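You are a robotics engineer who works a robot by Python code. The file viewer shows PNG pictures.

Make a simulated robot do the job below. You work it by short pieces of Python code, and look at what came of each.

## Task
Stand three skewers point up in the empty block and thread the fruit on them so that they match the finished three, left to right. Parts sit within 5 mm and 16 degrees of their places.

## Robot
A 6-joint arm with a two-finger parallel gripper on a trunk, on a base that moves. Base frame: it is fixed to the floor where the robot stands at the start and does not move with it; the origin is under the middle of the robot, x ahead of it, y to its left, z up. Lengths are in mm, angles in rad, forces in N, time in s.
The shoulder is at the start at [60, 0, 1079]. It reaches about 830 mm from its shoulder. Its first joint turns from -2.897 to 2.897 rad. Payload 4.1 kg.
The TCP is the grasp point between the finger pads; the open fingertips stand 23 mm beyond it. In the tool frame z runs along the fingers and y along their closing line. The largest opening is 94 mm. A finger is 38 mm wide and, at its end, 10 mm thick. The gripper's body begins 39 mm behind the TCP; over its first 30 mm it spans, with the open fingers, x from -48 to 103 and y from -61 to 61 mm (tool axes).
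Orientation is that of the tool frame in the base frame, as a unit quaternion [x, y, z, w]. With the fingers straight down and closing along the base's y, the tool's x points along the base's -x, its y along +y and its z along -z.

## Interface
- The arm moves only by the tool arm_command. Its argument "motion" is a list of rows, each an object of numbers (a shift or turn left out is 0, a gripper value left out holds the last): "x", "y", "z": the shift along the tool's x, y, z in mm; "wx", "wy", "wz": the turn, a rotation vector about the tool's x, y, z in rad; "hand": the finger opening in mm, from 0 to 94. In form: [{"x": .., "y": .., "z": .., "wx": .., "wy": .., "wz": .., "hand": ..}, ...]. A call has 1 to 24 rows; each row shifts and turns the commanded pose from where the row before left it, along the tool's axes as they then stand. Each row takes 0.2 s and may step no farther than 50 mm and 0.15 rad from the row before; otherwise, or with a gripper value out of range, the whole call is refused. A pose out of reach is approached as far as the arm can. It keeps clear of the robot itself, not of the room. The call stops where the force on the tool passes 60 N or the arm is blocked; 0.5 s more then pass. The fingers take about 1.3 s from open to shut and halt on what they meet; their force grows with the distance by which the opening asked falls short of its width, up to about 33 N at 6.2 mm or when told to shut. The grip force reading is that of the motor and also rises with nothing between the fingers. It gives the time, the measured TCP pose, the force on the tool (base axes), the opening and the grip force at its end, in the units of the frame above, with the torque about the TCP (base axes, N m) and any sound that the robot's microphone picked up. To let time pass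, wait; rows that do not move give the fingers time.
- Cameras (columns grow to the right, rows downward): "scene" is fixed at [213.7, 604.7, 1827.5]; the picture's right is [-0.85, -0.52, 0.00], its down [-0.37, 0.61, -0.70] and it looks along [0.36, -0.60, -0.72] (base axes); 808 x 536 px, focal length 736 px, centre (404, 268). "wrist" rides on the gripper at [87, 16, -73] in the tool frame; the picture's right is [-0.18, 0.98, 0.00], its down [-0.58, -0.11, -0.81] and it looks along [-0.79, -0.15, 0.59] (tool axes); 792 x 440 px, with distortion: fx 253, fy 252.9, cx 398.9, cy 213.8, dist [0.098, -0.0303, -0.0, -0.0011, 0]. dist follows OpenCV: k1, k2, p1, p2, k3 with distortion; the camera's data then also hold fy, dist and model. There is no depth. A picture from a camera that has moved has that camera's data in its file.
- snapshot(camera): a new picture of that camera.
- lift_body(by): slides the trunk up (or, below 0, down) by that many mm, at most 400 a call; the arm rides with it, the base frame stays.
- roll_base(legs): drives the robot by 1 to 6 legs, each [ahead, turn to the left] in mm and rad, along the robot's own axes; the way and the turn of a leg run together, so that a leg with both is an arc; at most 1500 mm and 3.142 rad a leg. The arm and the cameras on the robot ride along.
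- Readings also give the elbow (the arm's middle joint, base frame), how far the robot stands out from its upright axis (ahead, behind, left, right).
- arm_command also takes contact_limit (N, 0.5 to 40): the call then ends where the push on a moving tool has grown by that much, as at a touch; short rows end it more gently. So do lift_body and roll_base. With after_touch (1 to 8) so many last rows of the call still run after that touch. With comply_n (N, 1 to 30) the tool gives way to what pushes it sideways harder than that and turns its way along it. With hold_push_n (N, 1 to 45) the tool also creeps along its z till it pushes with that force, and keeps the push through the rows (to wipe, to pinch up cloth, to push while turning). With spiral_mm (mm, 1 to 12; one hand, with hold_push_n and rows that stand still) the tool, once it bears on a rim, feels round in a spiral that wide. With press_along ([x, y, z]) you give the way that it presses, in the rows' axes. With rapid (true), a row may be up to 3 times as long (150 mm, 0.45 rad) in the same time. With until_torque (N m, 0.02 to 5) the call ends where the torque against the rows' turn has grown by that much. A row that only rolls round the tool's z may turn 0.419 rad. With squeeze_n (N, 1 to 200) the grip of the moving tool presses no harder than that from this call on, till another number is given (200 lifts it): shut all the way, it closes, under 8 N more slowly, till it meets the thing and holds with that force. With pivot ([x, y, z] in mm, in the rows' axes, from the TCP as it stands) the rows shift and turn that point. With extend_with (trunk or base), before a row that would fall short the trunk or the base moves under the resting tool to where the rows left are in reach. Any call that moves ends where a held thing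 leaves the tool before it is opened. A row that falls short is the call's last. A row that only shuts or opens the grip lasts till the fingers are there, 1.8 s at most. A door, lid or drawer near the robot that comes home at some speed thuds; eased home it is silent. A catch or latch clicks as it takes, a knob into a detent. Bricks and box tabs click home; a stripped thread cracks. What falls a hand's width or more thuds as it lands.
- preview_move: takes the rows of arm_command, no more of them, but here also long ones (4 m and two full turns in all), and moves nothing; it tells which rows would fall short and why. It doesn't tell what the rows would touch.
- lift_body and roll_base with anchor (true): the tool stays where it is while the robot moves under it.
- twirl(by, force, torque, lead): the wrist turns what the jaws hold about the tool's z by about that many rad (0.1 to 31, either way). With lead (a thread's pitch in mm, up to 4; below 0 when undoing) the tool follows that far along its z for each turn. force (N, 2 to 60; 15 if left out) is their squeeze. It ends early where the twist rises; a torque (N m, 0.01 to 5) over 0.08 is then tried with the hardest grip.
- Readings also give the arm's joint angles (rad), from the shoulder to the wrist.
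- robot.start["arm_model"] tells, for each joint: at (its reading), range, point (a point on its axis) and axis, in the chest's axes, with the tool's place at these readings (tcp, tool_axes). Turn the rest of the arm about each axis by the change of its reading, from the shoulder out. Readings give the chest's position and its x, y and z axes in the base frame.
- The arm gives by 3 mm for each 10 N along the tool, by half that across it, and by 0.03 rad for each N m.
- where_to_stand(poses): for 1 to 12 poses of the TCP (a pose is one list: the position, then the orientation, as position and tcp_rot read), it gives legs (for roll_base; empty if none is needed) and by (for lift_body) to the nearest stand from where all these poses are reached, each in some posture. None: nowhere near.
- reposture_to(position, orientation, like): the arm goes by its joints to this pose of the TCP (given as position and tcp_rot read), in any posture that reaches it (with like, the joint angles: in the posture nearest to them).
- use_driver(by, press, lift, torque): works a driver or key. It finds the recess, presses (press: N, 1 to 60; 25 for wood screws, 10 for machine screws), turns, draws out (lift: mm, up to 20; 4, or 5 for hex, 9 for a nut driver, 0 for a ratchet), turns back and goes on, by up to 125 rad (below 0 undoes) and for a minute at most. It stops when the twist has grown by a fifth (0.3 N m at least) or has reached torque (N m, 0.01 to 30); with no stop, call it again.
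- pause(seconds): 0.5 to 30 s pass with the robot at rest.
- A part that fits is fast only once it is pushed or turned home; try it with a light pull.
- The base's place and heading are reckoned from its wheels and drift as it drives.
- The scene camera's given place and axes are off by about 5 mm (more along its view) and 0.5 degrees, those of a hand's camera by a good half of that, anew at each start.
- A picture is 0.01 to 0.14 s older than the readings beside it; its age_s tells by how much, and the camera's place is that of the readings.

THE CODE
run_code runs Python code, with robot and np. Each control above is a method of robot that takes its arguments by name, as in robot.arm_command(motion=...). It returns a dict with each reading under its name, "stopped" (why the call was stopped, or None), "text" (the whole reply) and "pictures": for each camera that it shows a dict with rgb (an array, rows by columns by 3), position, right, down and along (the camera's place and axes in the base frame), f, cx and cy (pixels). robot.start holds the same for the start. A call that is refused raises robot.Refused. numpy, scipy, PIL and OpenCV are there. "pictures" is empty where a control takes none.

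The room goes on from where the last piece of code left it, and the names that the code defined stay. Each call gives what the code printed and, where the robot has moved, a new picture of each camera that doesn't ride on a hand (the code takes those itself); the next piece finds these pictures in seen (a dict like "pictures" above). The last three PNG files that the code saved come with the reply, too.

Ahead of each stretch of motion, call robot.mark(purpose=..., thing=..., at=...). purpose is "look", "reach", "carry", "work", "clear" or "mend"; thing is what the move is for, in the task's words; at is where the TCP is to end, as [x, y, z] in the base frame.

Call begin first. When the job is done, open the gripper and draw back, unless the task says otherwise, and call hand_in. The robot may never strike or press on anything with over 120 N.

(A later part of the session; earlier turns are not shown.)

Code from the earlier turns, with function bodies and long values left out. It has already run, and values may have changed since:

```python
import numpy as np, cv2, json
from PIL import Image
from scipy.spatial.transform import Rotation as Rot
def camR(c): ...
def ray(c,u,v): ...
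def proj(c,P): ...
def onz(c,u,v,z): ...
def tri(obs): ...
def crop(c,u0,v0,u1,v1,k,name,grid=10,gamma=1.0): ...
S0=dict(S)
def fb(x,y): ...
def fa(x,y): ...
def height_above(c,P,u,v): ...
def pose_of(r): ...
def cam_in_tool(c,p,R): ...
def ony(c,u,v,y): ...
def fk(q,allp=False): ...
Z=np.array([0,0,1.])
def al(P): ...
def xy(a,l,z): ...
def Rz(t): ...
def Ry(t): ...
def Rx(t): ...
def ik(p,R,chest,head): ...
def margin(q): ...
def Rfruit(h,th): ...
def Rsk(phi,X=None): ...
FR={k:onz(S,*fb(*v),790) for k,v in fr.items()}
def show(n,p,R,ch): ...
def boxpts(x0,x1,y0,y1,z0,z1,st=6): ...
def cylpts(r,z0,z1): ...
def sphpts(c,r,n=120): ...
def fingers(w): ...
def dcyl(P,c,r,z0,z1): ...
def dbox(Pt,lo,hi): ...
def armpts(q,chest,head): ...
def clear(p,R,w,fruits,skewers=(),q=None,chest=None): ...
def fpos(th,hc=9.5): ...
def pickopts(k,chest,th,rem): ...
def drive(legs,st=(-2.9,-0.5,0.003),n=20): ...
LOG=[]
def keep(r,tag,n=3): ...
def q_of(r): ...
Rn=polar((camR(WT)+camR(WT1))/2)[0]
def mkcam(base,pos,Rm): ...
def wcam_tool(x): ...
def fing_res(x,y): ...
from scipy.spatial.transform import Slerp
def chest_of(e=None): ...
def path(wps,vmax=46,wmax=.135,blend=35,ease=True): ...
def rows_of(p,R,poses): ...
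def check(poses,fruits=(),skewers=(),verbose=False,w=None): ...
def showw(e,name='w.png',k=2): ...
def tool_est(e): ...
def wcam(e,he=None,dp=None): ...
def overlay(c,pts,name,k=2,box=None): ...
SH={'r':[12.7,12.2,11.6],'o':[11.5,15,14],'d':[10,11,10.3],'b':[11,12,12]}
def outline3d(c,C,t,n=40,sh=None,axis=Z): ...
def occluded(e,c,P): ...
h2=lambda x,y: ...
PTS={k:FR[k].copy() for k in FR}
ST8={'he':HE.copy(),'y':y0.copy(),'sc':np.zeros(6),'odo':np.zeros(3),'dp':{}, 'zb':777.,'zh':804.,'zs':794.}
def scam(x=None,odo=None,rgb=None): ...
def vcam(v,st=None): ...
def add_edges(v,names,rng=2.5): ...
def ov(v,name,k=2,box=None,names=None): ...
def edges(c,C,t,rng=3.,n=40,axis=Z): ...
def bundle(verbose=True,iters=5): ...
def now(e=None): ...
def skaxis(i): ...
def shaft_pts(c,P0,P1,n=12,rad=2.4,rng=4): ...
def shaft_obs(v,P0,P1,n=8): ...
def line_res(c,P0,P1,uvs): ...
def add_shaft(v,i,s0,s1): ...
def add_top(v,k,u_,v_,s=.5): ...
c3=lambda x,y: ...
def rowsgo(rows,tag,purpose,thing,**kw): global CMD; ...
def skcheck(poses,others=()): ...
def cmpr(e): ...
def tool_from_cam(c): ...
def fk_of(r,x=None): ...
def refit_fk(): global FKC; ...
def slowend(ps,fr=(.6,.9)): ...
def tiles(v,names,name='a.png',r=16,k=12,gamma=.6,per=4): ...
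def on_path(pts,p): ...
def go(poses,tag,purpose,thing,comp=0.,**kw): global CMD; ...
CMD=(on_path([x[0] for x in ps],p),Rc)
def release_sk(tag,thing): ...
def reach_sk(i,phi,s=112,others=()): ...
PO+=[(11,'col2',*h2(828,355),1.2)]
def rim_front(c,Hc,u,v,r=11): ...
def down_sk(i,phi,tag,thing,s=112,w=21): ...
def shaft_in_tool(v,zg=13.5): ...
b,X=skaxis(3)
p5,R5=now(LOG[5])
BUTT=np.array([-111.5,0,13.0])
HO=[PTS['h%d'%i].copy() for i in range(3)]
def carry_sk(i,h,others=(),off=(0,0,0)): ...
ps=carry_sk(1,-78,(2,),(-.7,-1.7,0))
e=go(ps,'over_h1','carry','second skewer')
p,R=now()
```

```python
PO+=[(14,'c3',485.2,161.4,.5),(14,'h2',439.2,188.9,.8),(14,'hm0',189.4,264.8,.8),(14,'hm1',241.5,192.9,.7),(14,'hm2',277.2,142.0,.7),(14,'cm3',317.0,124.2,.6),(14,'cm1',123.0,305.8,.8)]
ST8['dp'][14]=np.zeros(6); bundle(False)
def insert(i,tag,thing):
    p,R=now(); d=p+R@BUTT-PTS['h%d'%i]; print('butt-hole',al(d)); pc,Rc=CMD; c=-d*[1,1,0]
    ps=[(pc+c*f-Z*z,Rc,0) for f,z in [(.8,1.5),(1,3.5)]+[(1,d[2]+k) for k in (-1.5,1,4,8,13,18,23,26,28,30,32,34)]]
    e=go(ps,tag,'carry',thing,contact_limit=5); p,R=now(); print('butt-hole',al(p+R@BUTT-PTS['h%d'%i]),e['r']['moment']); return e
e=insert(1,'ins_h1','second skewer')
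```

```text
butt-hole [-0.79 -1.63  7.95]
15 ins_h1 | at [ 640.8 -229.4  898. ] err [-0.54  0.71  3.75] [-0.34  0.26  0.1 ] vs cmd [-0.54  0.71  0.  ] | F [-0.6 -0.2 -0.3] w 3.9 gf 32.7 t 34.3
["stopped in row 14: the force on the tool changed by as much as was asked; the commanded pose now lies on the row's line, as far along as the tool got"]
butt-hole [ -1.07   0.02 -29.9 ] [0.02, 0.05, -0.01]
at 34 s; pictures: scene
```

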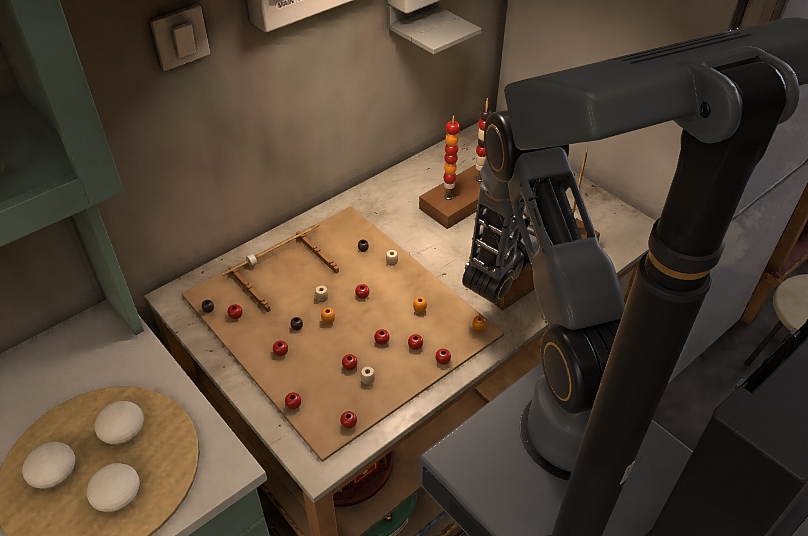

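```python
def release_sk(tag,thing):
    p,R=CMD; Hh=R[:,2]
    ps=[(p,R,26)]+path([(p,R,26),(p-28*Hh+Z*3,R,28),(p-70*Hh+Z*30,R,28)],vmax=30,blend=12)
    check(ps,list(FR)); return go(ps,tag,'clear',thing)
e=release_sk('clear_h1','second skewer'); showw(e)
b,X=skaxis(1)
for phi in (20,22,24,26,28):
    Rg=Rsk(phi,X); pg=b+112*X-15*Rg[:,2]; print(phi,[q.round(2) for q in ik(pg,Rg,*chest_of())[:1]],(fingers(19)@Rg.T+pg)[:,2].min()-ST8['zb'])
sc=scam(); print('wall foot',al(onz(sc,300,210,782)),al(onz(sc,200,265,782)))
```

```text
rows 5 joint margin 0.30 jump 0.06 end q [ 0.23  0.83  2.27 -2.    1.55 -0.04] {'o1': 21, 'blk': 32, 'r8': 62, 'o2': 71, 'r7': 75}
16 clear_h1 | at [ 627.1 -160.2  928.3] err [0.27 1.51 0.32] [ 0.07 -0.04  0.04] vs cmd [0.27 1.51 0.32] | F [0.3 0.2 0.3] w 27.5 gf 0.1 t 36.5
20 [] 4.209595185779335
22 [array([-0.11,  1.49,  0.44, -0.06,  0.83, -1.41])] 3.6742295387726926
24 [array([-0.11,  1.43,  0.57, -0.08,  0.73, -1.4 ])] 3.1568007457982503
26 [array([-0.12,  1.39,  0.65, -0.09,  0.65, -1.38])] 2.6579392141368317
28 [array([-0.12,  1.36,  0.72, -0.11,  0.57, -1.36])] 2.178252729720839
wall foot [1086.45   26.48  782.  ] [1075.86  277.31  782.  ]
at 37 s; pictures: scene, w.png
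```

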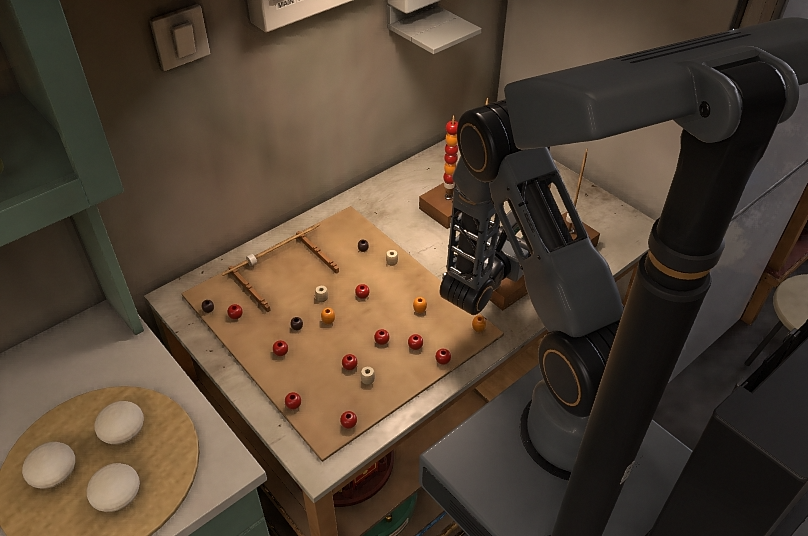

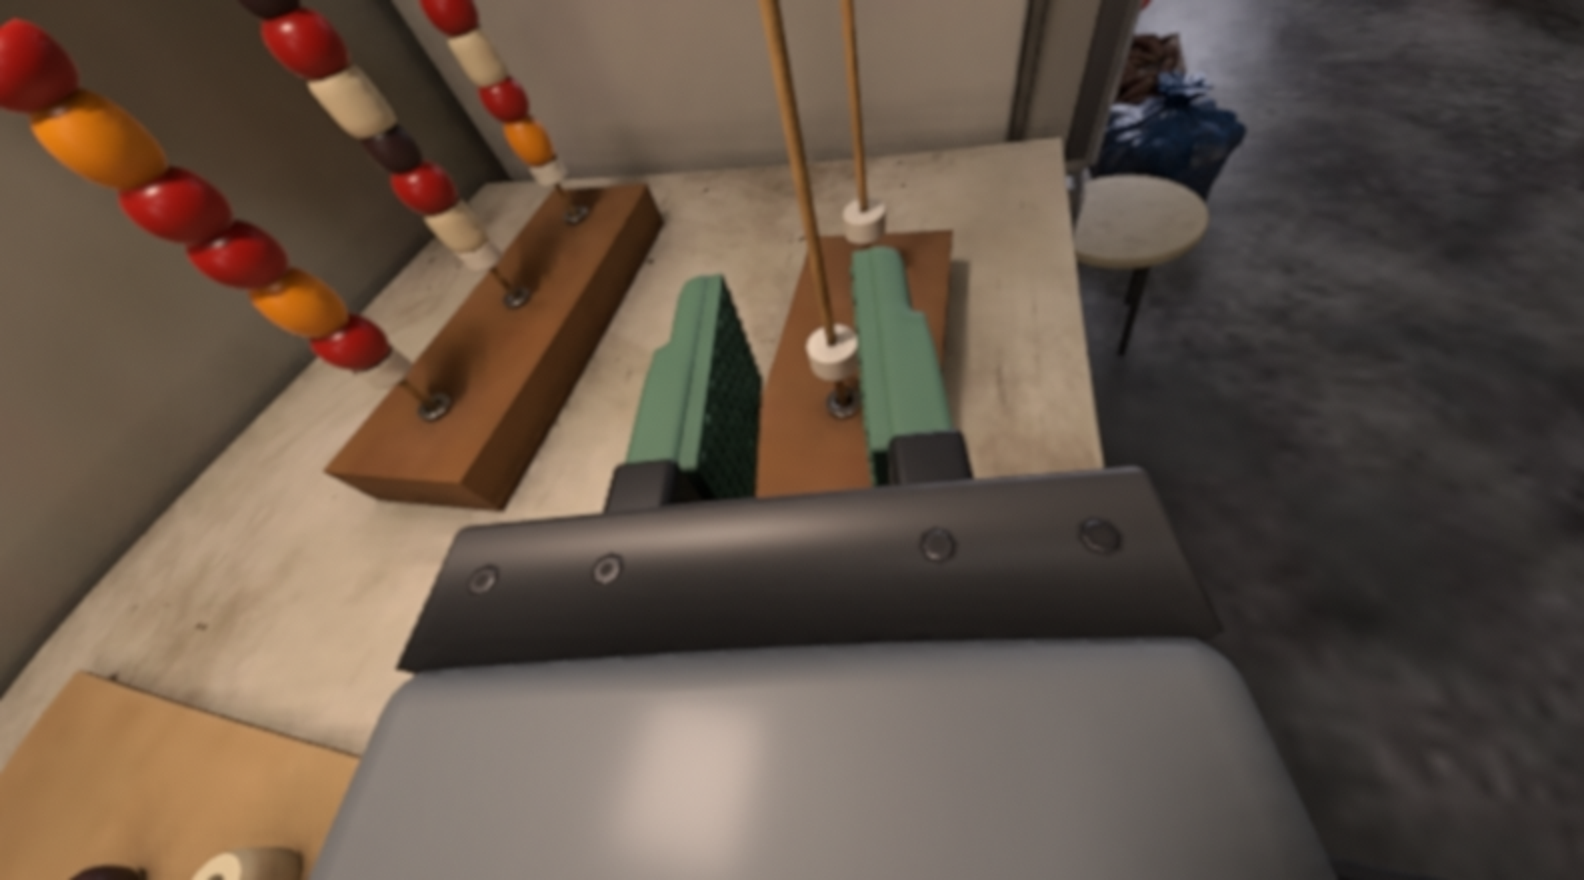

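```python
tiles(16,['h1','c3','hm0','hm1','hm2','cm3','cm1','cm2'],per=4,k=11)
ps=reach_sk(1,27,others=(1,2)); print(robot.preview_move(motion=rows_of(*CMD,ps))['text'])
e=go(ps,'pre1','reach','third skewer'); showw(e)
```

```text
rows 14 joint margin 0.32 jump 0.24 end q [-0.12  1.19  0.94 -0.12  0.55 -1.35] {'bar2': 41, 'sk1': 55, 'blk': 65, 'bar1': 65, 'o1': 67}
every row is in reach
17 pre1 | at [978.  156.1 853.1] err [ 1.78  1.76 -0.81] [-0.3   0.03 -0.12] vs cmd [ 1.78  1.76 -0.81] | F [ 0.9  0.5 -0.7] w 27.5 gf 0.1 t 39.9
at 40 s; pictures: scene, a.png, w.png
```

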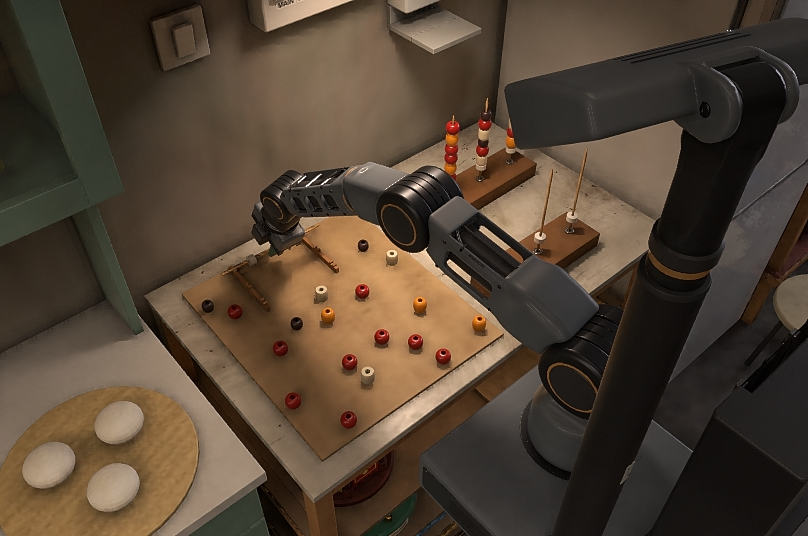

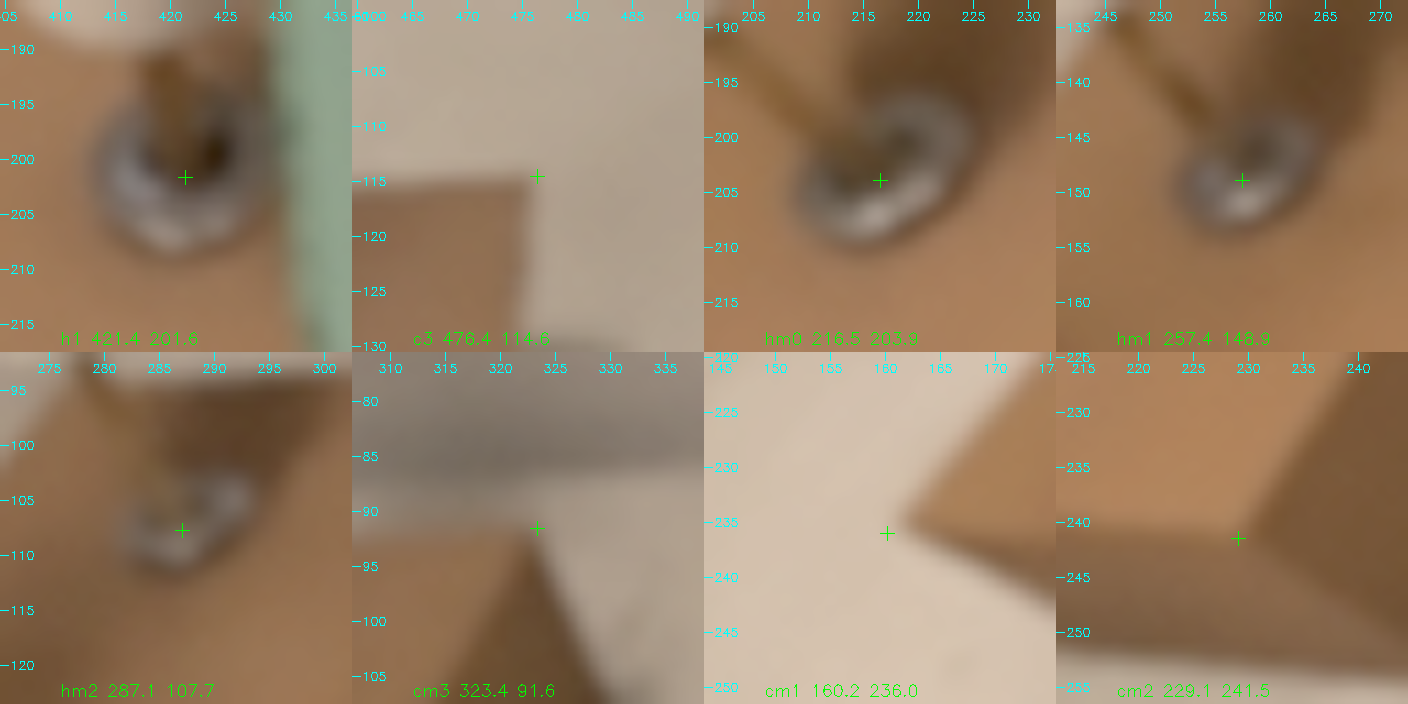

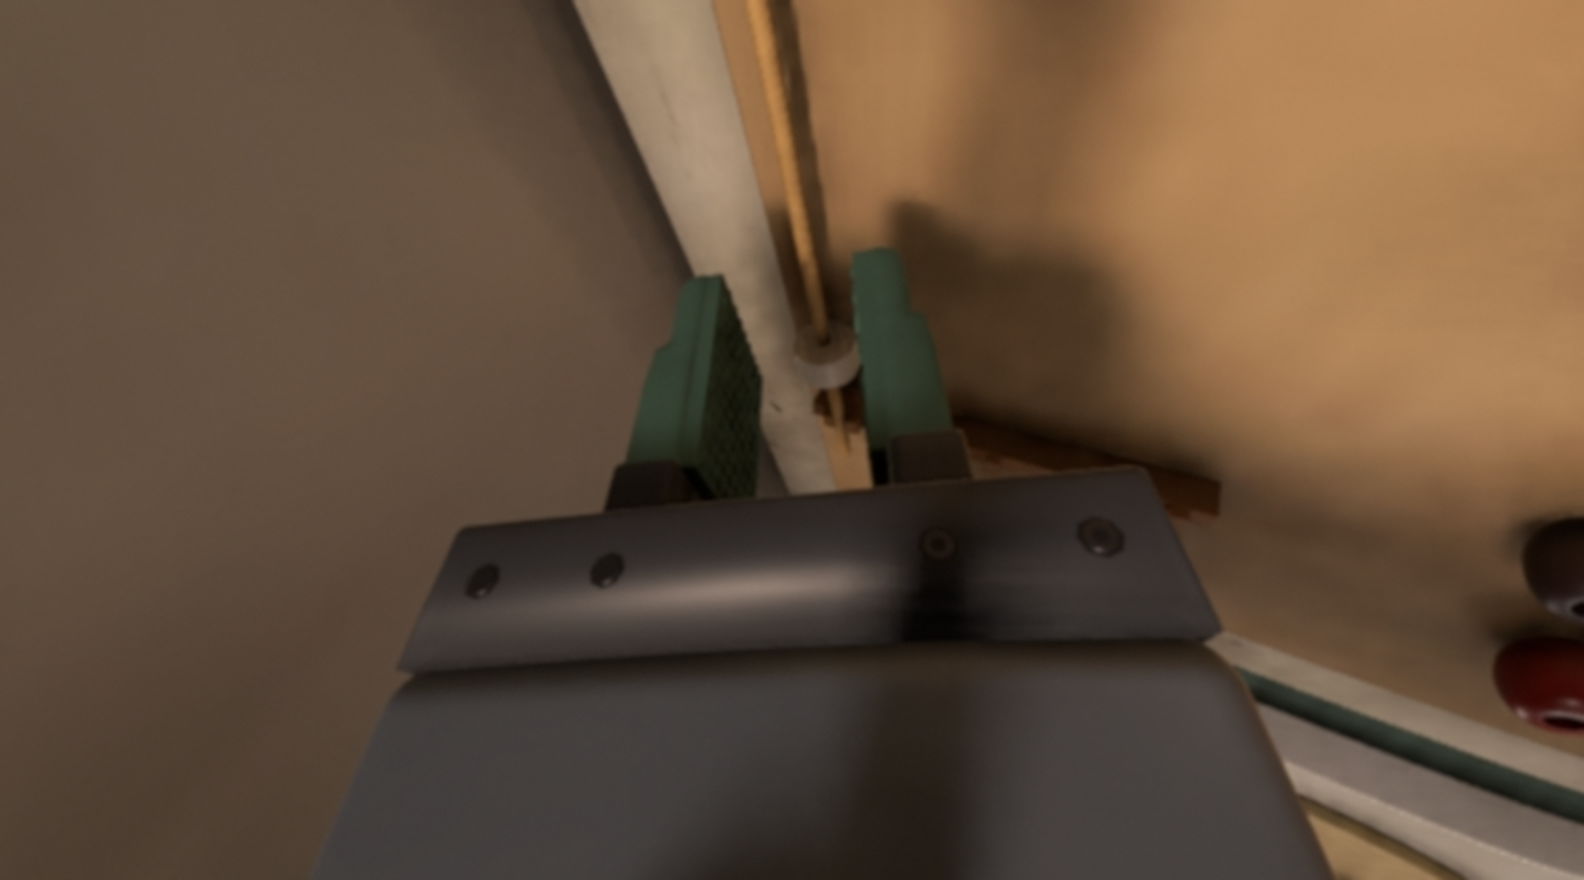

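```python
PO+=[(16,'h1',421.5,200.7,.6),(16,'c3',476.1,114.3,.5),(16,'hm0',216.5,202.8,.7),(16,'hm1',257.7,148.4,.7),(16,'hm2',287.5,107.0,.7),(16,'cm3',323.3,91.3,.6),(16,'cm1',161.1,235.0,.7),(16,'cm2',230,241.2,.7),(17,'col1',*h2(827,355),1.)]
refit_fk(); ST8['dp'][16]=np.zeros(6); ST8['dp'][17]=np.zeros(6); add_edges(17,['r2'],3); bundle()
p,R=now()
for k in ('butt1','col1','tip1'): print(k,R.T@(PTS[k]-p))
b,X=skaxis(1); Rg=Rsk(27,X); pg=b+112*X-15*Rg[:,2]+.4*Rg[:,1]
ps=slowend(path([(p,R,28),(pg,Rg,17)],vmax=20),(.7,)); check(ps,list(FR)); print('lowest',(fingers(17)@Rg.T+pg)[:,2].min()-ST8['zb'])
e=go(ps,'at1','reach','third skewer',comp=1.); p,R=now()
for k in ('butt1','col1','tip1'): print(k,R.T@(PTS[k]-p))
overlay(vcam(18),{'_':np.array([p+R@[x,o,15] for x in range(-30,90,6) for o in(-2.7,2.7)])},'a.png',4,(300,0,480,250))
```

```text
fk corr [ 0.2  1.7 -1.9 -0.3  0.5 -0.4] [ 0.9  1.  -0.7  0.4 -0.   0.1] rms 0.41 0.067
it 2 he [ 85.41  15.68 -73.17] [ 0.14 -0.25  0.09] sd [0.23 0.15 0.47] [0.05 0.06 0.05] 
sc [-0.41  3.91  3.82] [-0.62 -0.    0.03] odo [3.9  2.62] -0.03 zb 785.7 zh 816.6 zs 804.3 [0.55 0.53 0.6 ] pad [ 18.08  21.01 -29.11]
{'r': [13.4, 13.4, 12.9], 'o': [12.7, 17.4, 16.3], 'd': [11.4, 12.1, 11.3], 'b': [11.6, 12.9, 12.9]}
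{11: [-0.37, 0.19, -0.66, 0.04, 0.03, -0.06], 12: [0.59, 0.17, 0.7, 0.01, -0.0, -0.02], 13: [0.03, 0.02, -0.07, -0.0, 0.0, -0.01], 14: [-0.51, -0.13, 0.46, -0.03, 0.0, -0.03], 16: [0.08, 0.43, 0.01, 0.02, -0.0, 0.02], 17: [-0.18, -0.32, -0.18, -0.02, -0.0, 0.02]}
bad [] edge rms 0.54
butt1 [-110.87    0.98   53.44]
col1 [-44.34   0.73  53.77]
tip1 [122.66   1.2   54.88]
rows 4 joint margin 0.66 jump 0.11 end q [-0.12  1.37  0.7  -0.1   0.61 -1.37] {'bar2': 42, 'bar1': 49, 'd3': 77, 'b2': 82, 'r1': 95}
lowest 2.740329062205774
18 at1 | at [995.5 152.4 817.1] err [ 1.15 -1.69 -0.22] [-0.23  0.07 -0.16] vs cmd [ 2.82 -0.33 -1.24] | F [0.2 1.1 1. ] w 16.6 gf 0.1 t 41.0
butt1 [-113.75    0.58   13.73]
col1 [-47.22   0.25  13.99]
tip1 [119.78   0.49  14.96]
at 41 s; pictures: scene, a.png
```

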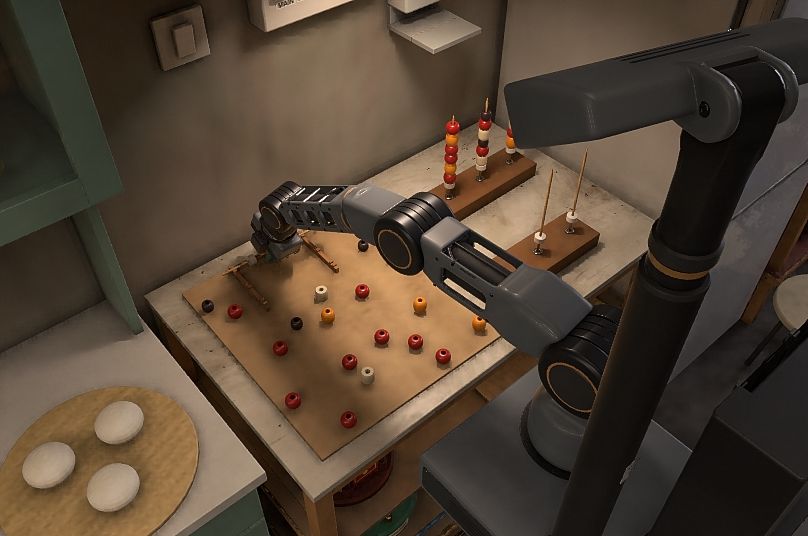

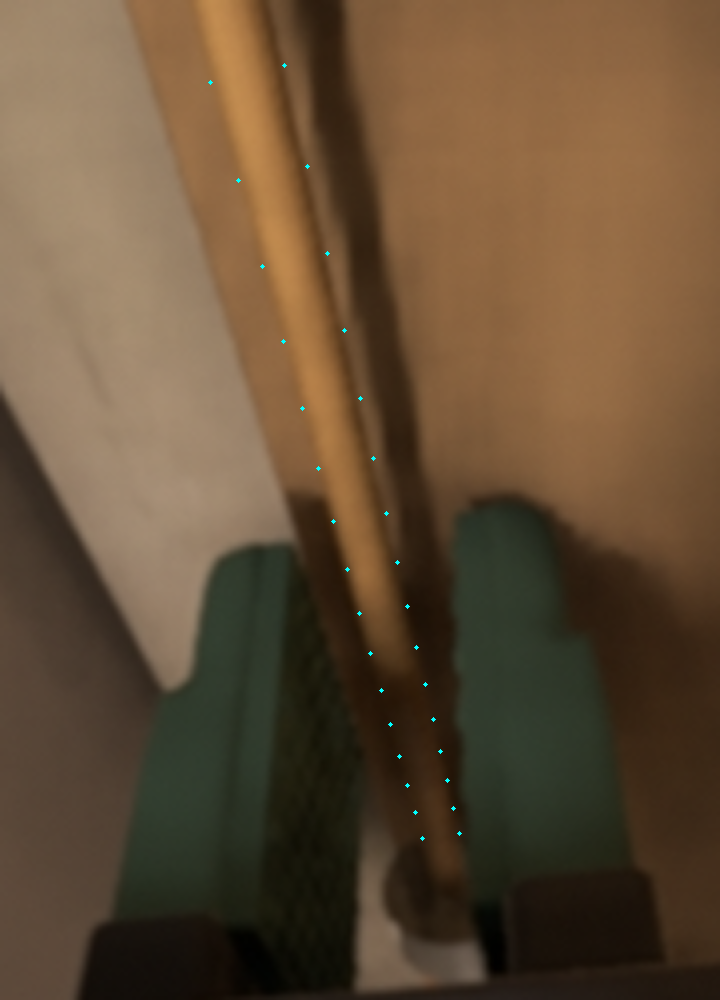

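```python
e=rowsgo([{'hand':0}],'grip1','reach','third skewer'); cmpr(e); p,R=now()
for k in ('butt1','col1','tip1'): print(k,R.T@(PTS[k]-p))
overlay(vcam(19),{'_':np.array([p+R@[x,o,14] for x in range(20,90,6) for o in(-2.7,2.7)])},'a.png',4,(300,0,480,250))
```

```text
19 grip1 stopped: None | at [995.2 152.6 816.8] vs cmd [ 2.59 -0.2  -1.61] | F [-1.1 -0.3 -0.7] w 3.7 gf 32.6 t 41.7
['mean force: [-0.16, 0.37, -0.01]']
cam [ 2.3  -0.98 -1.81] [-0.21  0.13 -0.19]
tcp [ 3.17  0.32 -1.28] [-0.18  0.11 -0.15]
fk [ 2.3   0.08 -1.72] [-0.21  0.09 -0.19]
butt1 [-113.61    0.27   13.55]
col1 [-47.08  -0.1   13.79]
tip1 [119.92   0.04  14.7 ]
at 42 s; pictures: scene, a.png
```

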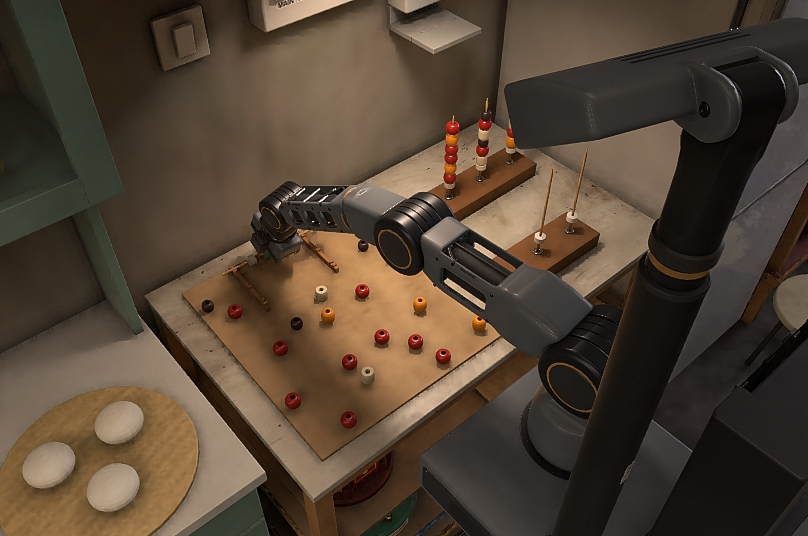

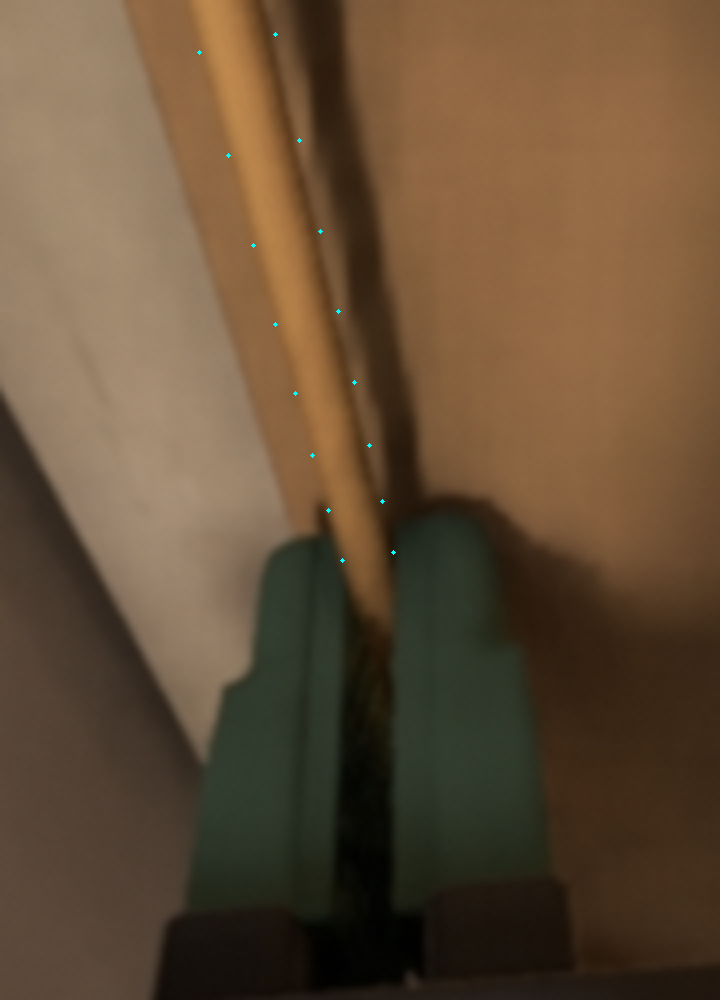

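```python
BUTT=np.array([-113.6,0,13.6]); HO=[PTS['h%d'%i].copy() for i in range(3)]; print(al(np.array(HO)))
ps=carry_sk(0,-78,(1,2),(-.2,-.5,0))
e=go(ps,'over_h0','carry','third skewer'); p,R=now(); print('butt-hole',al(p+R@BUTT-PTS['h0']))
tiles(20,['c3','h1','h2','hm0','hm1','cm2','cm3','cm1'],per=4,k=11); showw(e)
```

```text
[[ 644.37 -147.17  816.63]
 [ 644.03 -242.89  816.67]
 [ 643.46 -338.7   816.64]]
rows 17 joint margin 0.30 jump 0.20 end q [ 0.13  0.8   2.25 -1.91  1.54 -0.08] {'bar2': 43, 'bar1': 65, 'r8': 68, 'sk1': 71, 'r7': 73}
skewer clearance {'blk': 9, 'r9': 41, 'b2': 52, 'o2': 54}
20 over_h0 | at [ 642.5 -133.7  936.7] err [ 1.2   0.65 -1.5 ] [-0.22  0.13 -0.02] vs cmd [ 1.2   0.65 -1.5 ] | F [-0.2 -0.2  0.2] w 3.7 gf 32.7 t 45.5
butt-hole [ 0.74 -0.29  6.55]
at 45 s; pictures: scene, a.png, w.png
```

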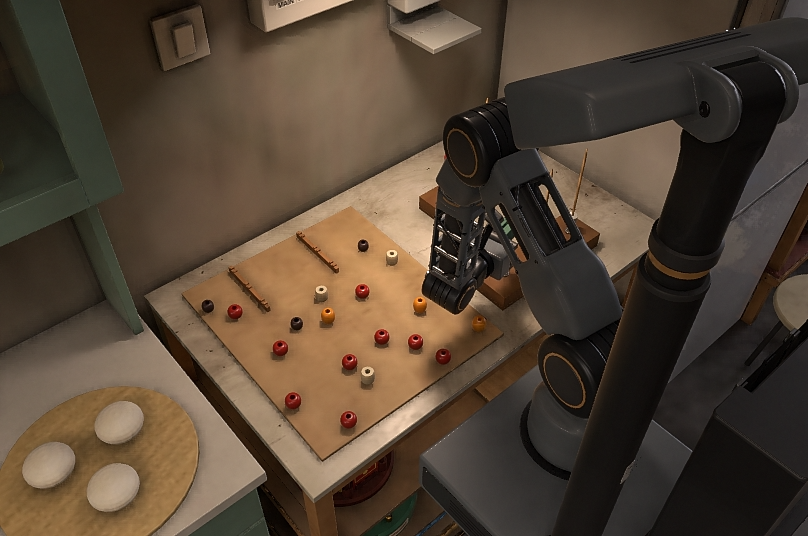

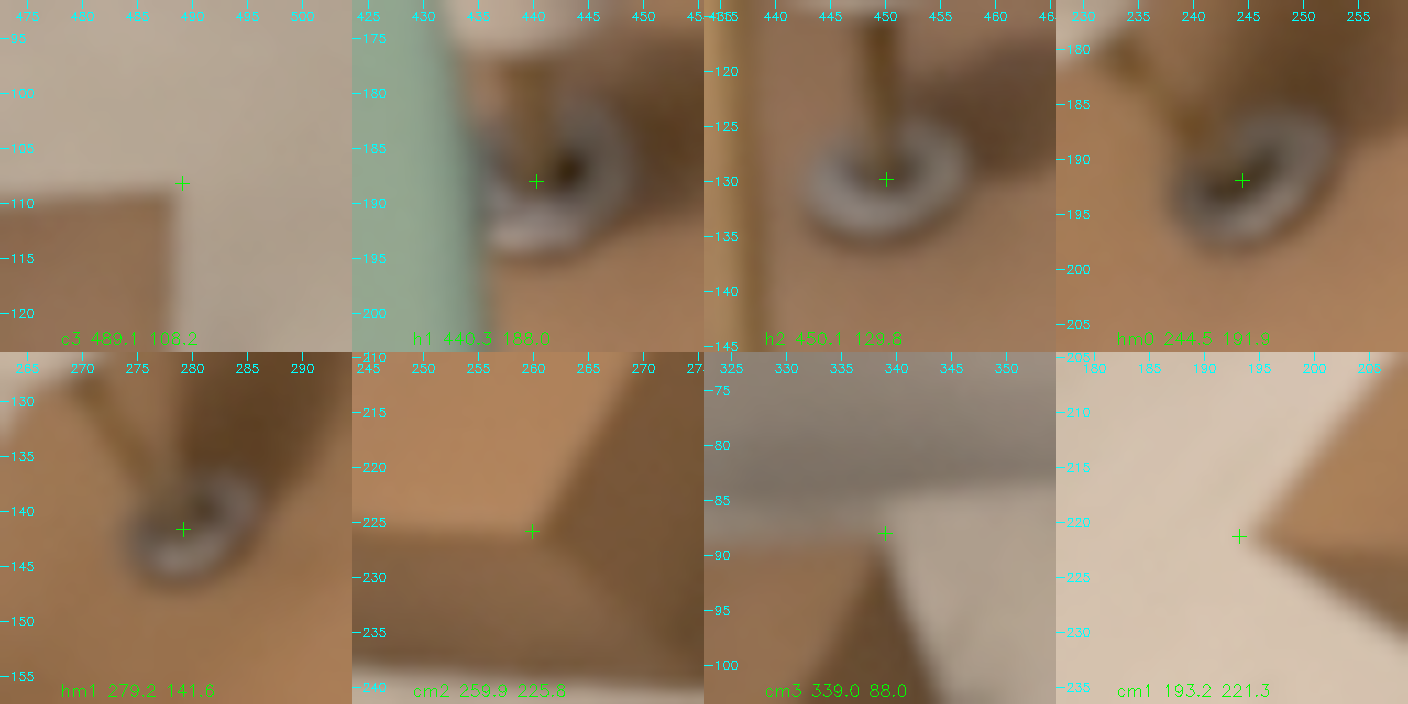

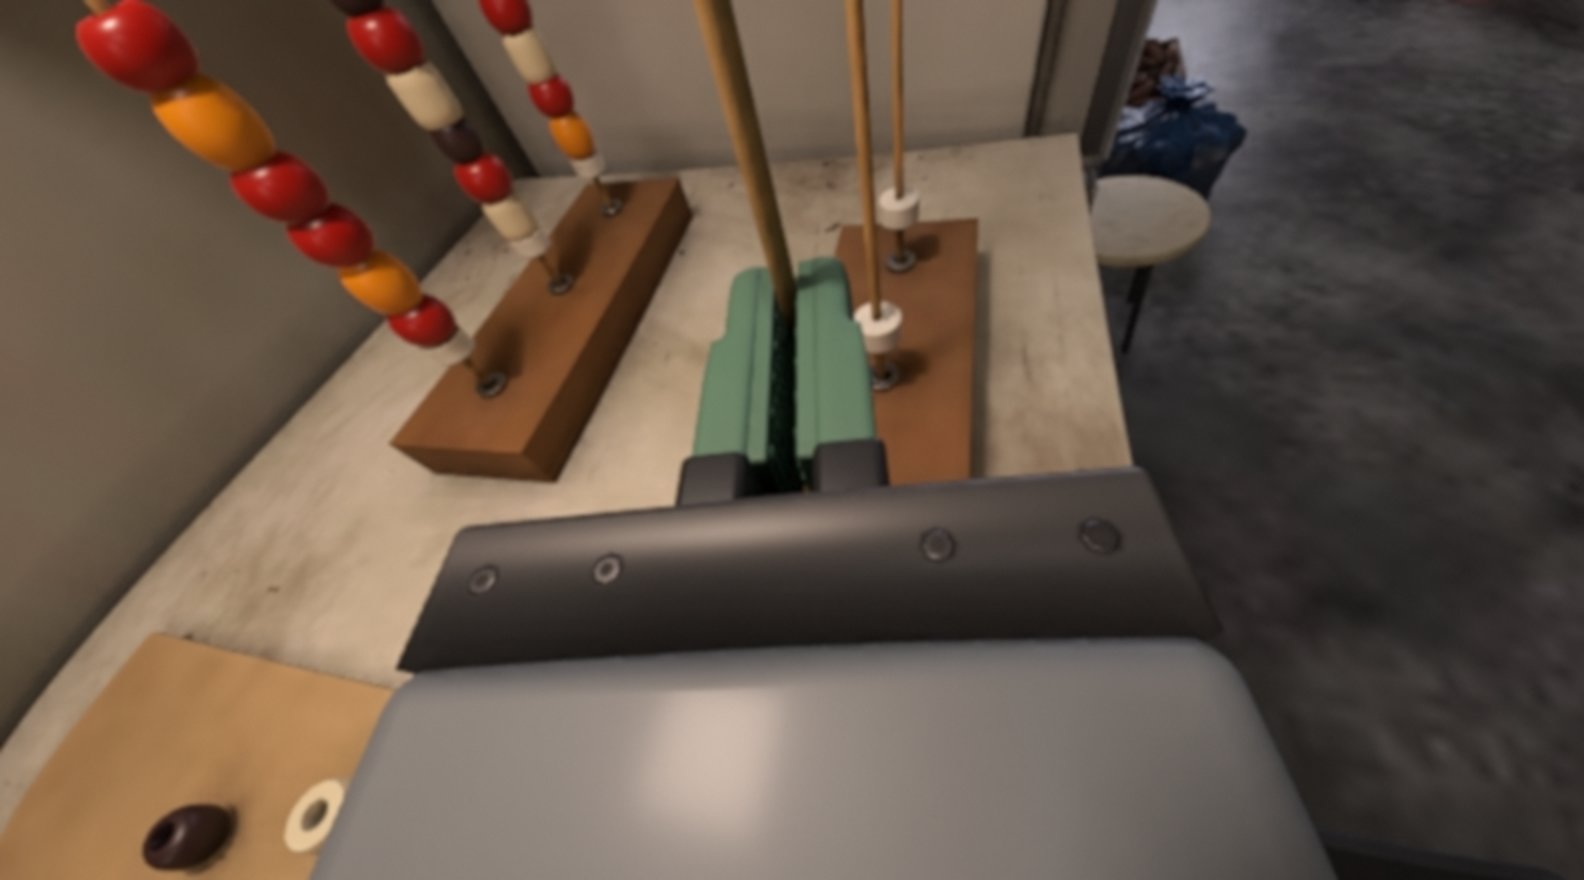

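```python
PO+=[(20,'c3',488.6,108.7,.5),(20,'h1',440.6,187.5,.7),(20,'h2',450.0,129.6,.6),(20,'hm0',245,191.8,.7),(20,'hm1',279.7,141.7,.7),(20,'cm3',338.9,88.2,.6),(20,'cm1',194.2,221.4,.7),(20,'cm2',260.3,226.2,.7),(20,'bd2',*h2(159,633),1.)]
ST8['dp'][20]=np.zeros(6); bundle(False)
e=insert(0,'ins_h0','third skewer')
```

```text
butt-hole [0.63 0.15 6.92]
21 ins_h0 | at [ 642.  -134.   899.6] err [1.33 0.56 2.27] [-0.17  0.11  0.03] vs cmd [1.33 0.56 0.  ] | F [0.1 0.6 1.8] w 3.7 gf 32.9 t 49.0
["stopped in row 14: the force on the tool changed by as much as was asked; the commanded pose now lies on the row's line, as far along as the tool got"]
butt-hole [  0.3   -0.43 -30.75] [-0.05, 0.03, -0.01]
at 49 s; pictures: scene
```

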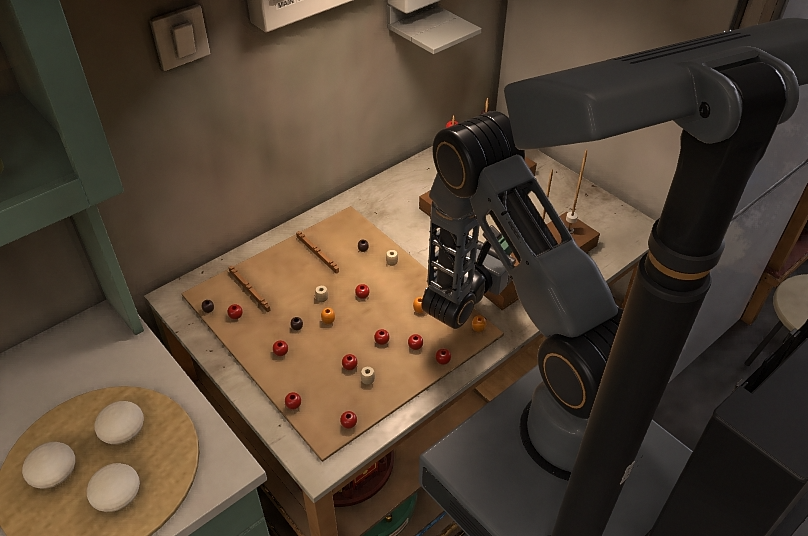

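```python
def handcrop(v,k=10,r=55):
    g=LOG[v]; p,R=now(g); c=scam(rgb=g['scene']['rgb']); uv=proj(c,p+R@[25,0,-55]); u0,v0=int(uv[0])-r,int(uv[1])-r+8
    a=crop(c,u0,v0,u0+2*r,v0+2*r-16,k,None,10,.5)
    def pt(P): q=proj(c,p+R@np.array(P,float)); return (int((q[0]-u0+.5)*k),int((q[1]-v0+.5)*k))
    cv2.drawMarker(a,pt([86,16,-73]),(0,255,0),cv2.MARKER_CROSS,12,1)
    for P in ([-48,15,-39],[-48,-15,-39],[-48,15,-90],[-48,-15,-90],[-26,46,-39],[26,46,-39],[-26,-46,-39]): cv2.drawMarker(a,pt(P),(255,255,0),cv2.MARKER_CROSS,8,1)
    return a
Image.fromarray(handcrop(2,12)).save('a.png'); Image.fromarray(handcrop(4,12)).save('b.png')
g=LOG[0]; c=scam(rgb=S0['rgb']); p,R=now(g); o=ST8['odo']; p=Rz(o[2])@p+[o[0],o[1],0]
cT=cam_in_tool(c,p,R)
for n,u,v,y in [('tipA',656,287,57),('tipB',680,298,57),('bodyA',664,254,46),('bodyB',697,267,46),('box',658,233,15),('box',668,237,15),('box',663.5,215,15),('cam',753.3,262,26),('cam',768,262,26),('cam',750.5,247,26),('cam',766,247,26),('cam',775,256,6),('stalk',725,223,10),('stalk',755,246,16)]:
    print(n,ony(cT,u,v,y))
print(proj(cT,[86,16,-73]))
```

```text
tipA [-20.32  57.    15.88]
tipB [17.62 57.   19.11]
bodyA [-26.39  46.   -42.21]
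bodyB [ 23.07  46.   -40.82]
box [-47.35  15.   -50.24]
box [-31.8   15.   -49.53]
box [-48.14  15.   -85.91]
cam [ 89.48  26.   -68.65]
cam [106.6   26.   -77.52]
cam [ 77.82  26.   -92.2 ]
cam [  95.8    26.   -101.15]
cam [112.56   6.   -75.71]
stalk [  34.55   10.   -104.87]
stalk [ 82.92  16.   -88.59]
[753.5  254.74]
at 49 s; pictures: a.png, b.png
```

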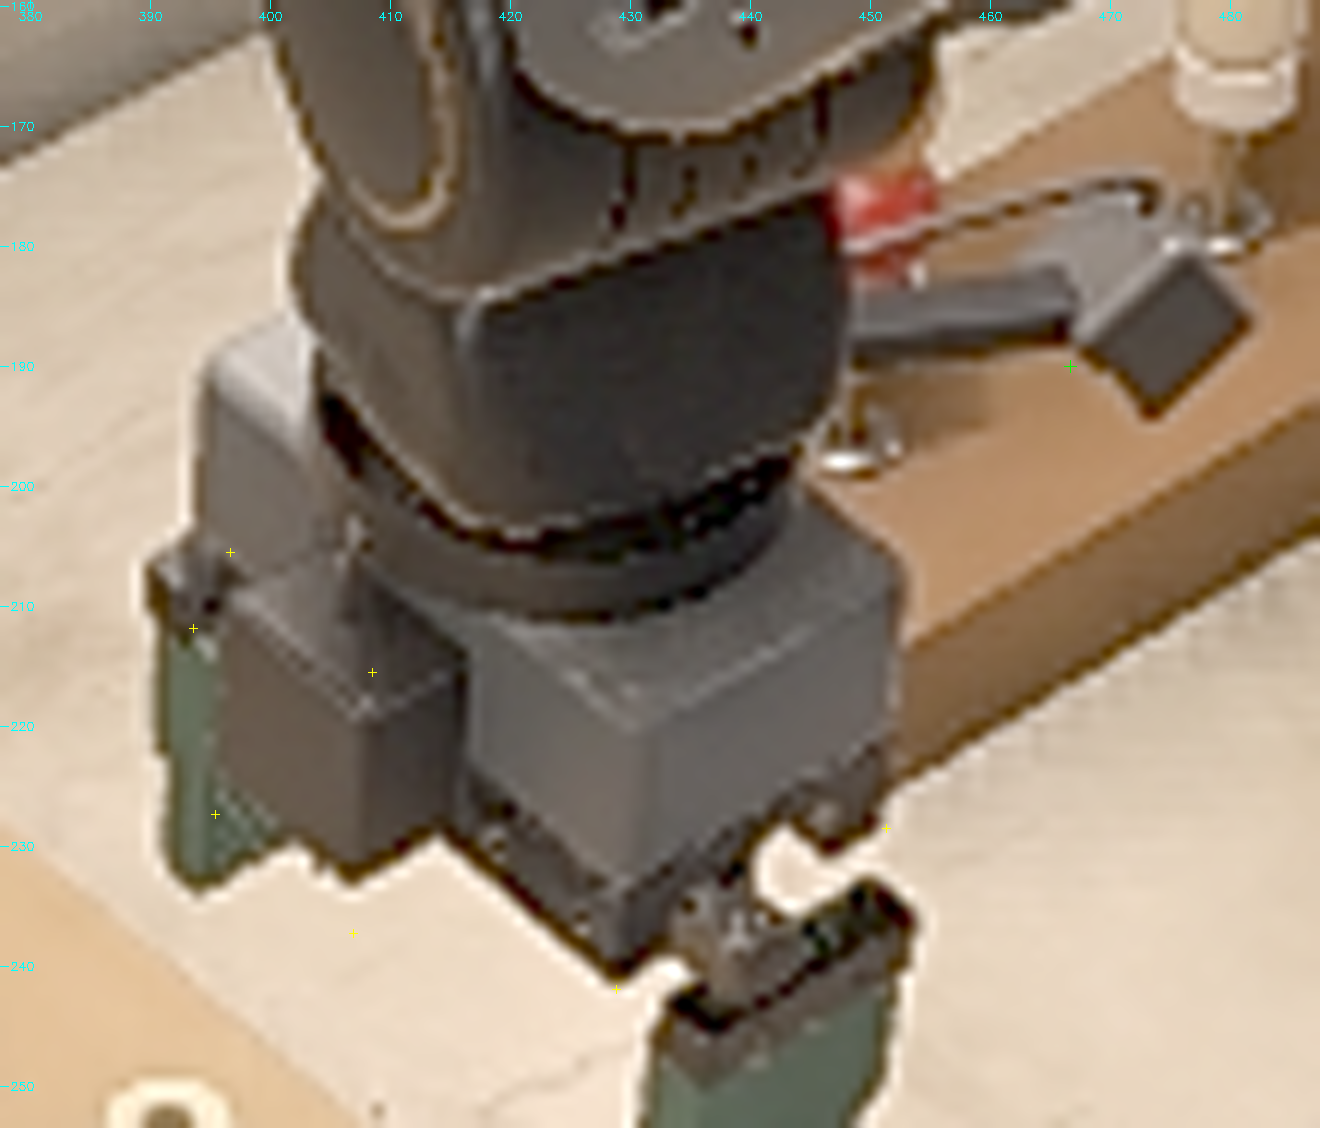

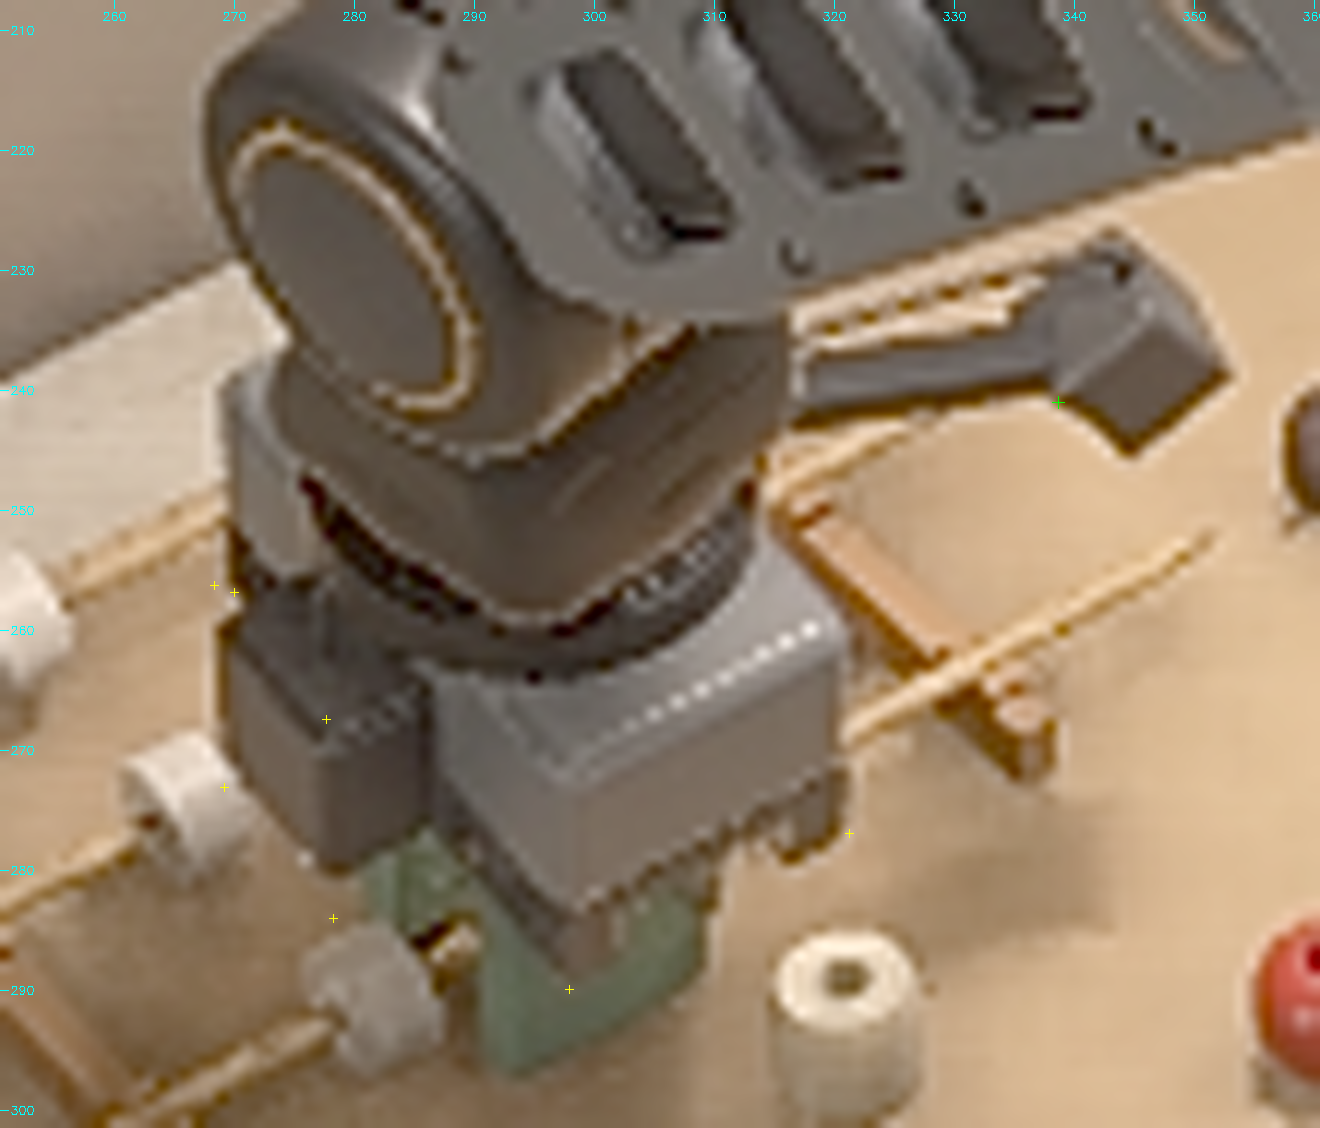

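```python
def sT(v):
    p,R=now(LOG[v])
    if v==0: o=ST8['odo']; p=Rz(o[2])@p+[o[0],o[1],0]
    return cam_in_tool(scam(),p,R)
for n,ob in {'cube low':[(2,473.3,194.4),(4,345,245.5),(0,753.3,262)],'cube back':[(2,482,186.3),(4,353.2,239),(0,768,262)],'cube front top':[(2,467.5,188.5),(4,338.5,240),(0,750.5,247)],'box low':[(2,407,233),(4,278,280.5),(0,658,233)],'box top':[(2,408,219),(4,278,270.5),(0,663.5,215)]}.items():
    P,er=tri([(sT(v),u_,v_) for v,u_,v_ in ob]); print(n,P,np.round(er,1),'in camera axes',Rn@(P-[87,16,-73]))
```

```text
cube low [ 89.39  30.1  -71.61] [0.6 0.7 0.3] in camera axes [13.41 -4.05 -3.18]
cube back [106.15  32.54 -82.48] [0.5 0.6 0.3] in camera axes [ 12.71  -5.28 -23.25]
cube front top [ 77.74  24.36 -89.38] [1.7 0.8 1.2] in camera axes [ 9.92 17.68 -3.59]
box low [-47.68  14.03 -48.86] [0.4 0.1 0.5] in camera axes [ 22.97  58.98 121.32]
box top [-48.97  16.17 -84.64] [1.1 1.3 1.9] in camera axes [ 25.3   88.36 100.88]
at 49 s; pictures: none, as the robot has not moved
```

```python
tiles(16,['bd2'],'a.png',k=14); a1=np.array(Image.open('a.png')); tiles(20,['bd2'],'a.png',k=14); a2=np.array(Image.open('a.png')); tiles(2,['bd2'],'a.png',k=14); a3=np.array(Image.open('a.png'))
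tiles(1,['bd3'],'a.png',k=14); a4=np.array(Image.open('a.png')); tiles('S',['bd2','bd3'],'a.png',k=14); a5=np.array(Image.open('a.png'))
Image.fromarray(np.vstack([np.hstack([a1,a2,a3]),np.hstack([a4,a5])])).save('a.png')
def ring(C,r,z,n=24): t=np.linspace(0,2*np.pi,n,endpoint=False); return np.c_[C[0]+r*np.cos(t),C[1]+r*np.sin(t),np.full(n,z)]
T=[]
for v,box in [(4,(480,55,590,170)),(12,(665,110,792,235)),(11,(605,40,725,150))]:
    P=PTS['b2']; overlay(vcam(v),{'_':np.vstack([ring(P,11,P[2]+SH['b'][2]),ring(P,11,788),ring(P,4.75,P[2]+SH['b'][2],12)])},'b.png',5,box); im=np.array(Image.open('b.png')); T.append(np.pad(im,((0,630-im.shape[0]),(0,0),(0,0))))
Image.fromarray(np.hstack(T)).save('b.png')
print({k:round(PTS[k][2],1) for k in ('r2','o3','d2','b2')},PTS['b2'][2]+SH['b'][2])
```

```text
{'r2': np.float64(798.6), 'o3': np.float64(802.1), 'd2': np.float64(797.0), 'b2': np.float64(798.8)} 811.7392564535684
at 49 s; pictures: a.png, b.png
```

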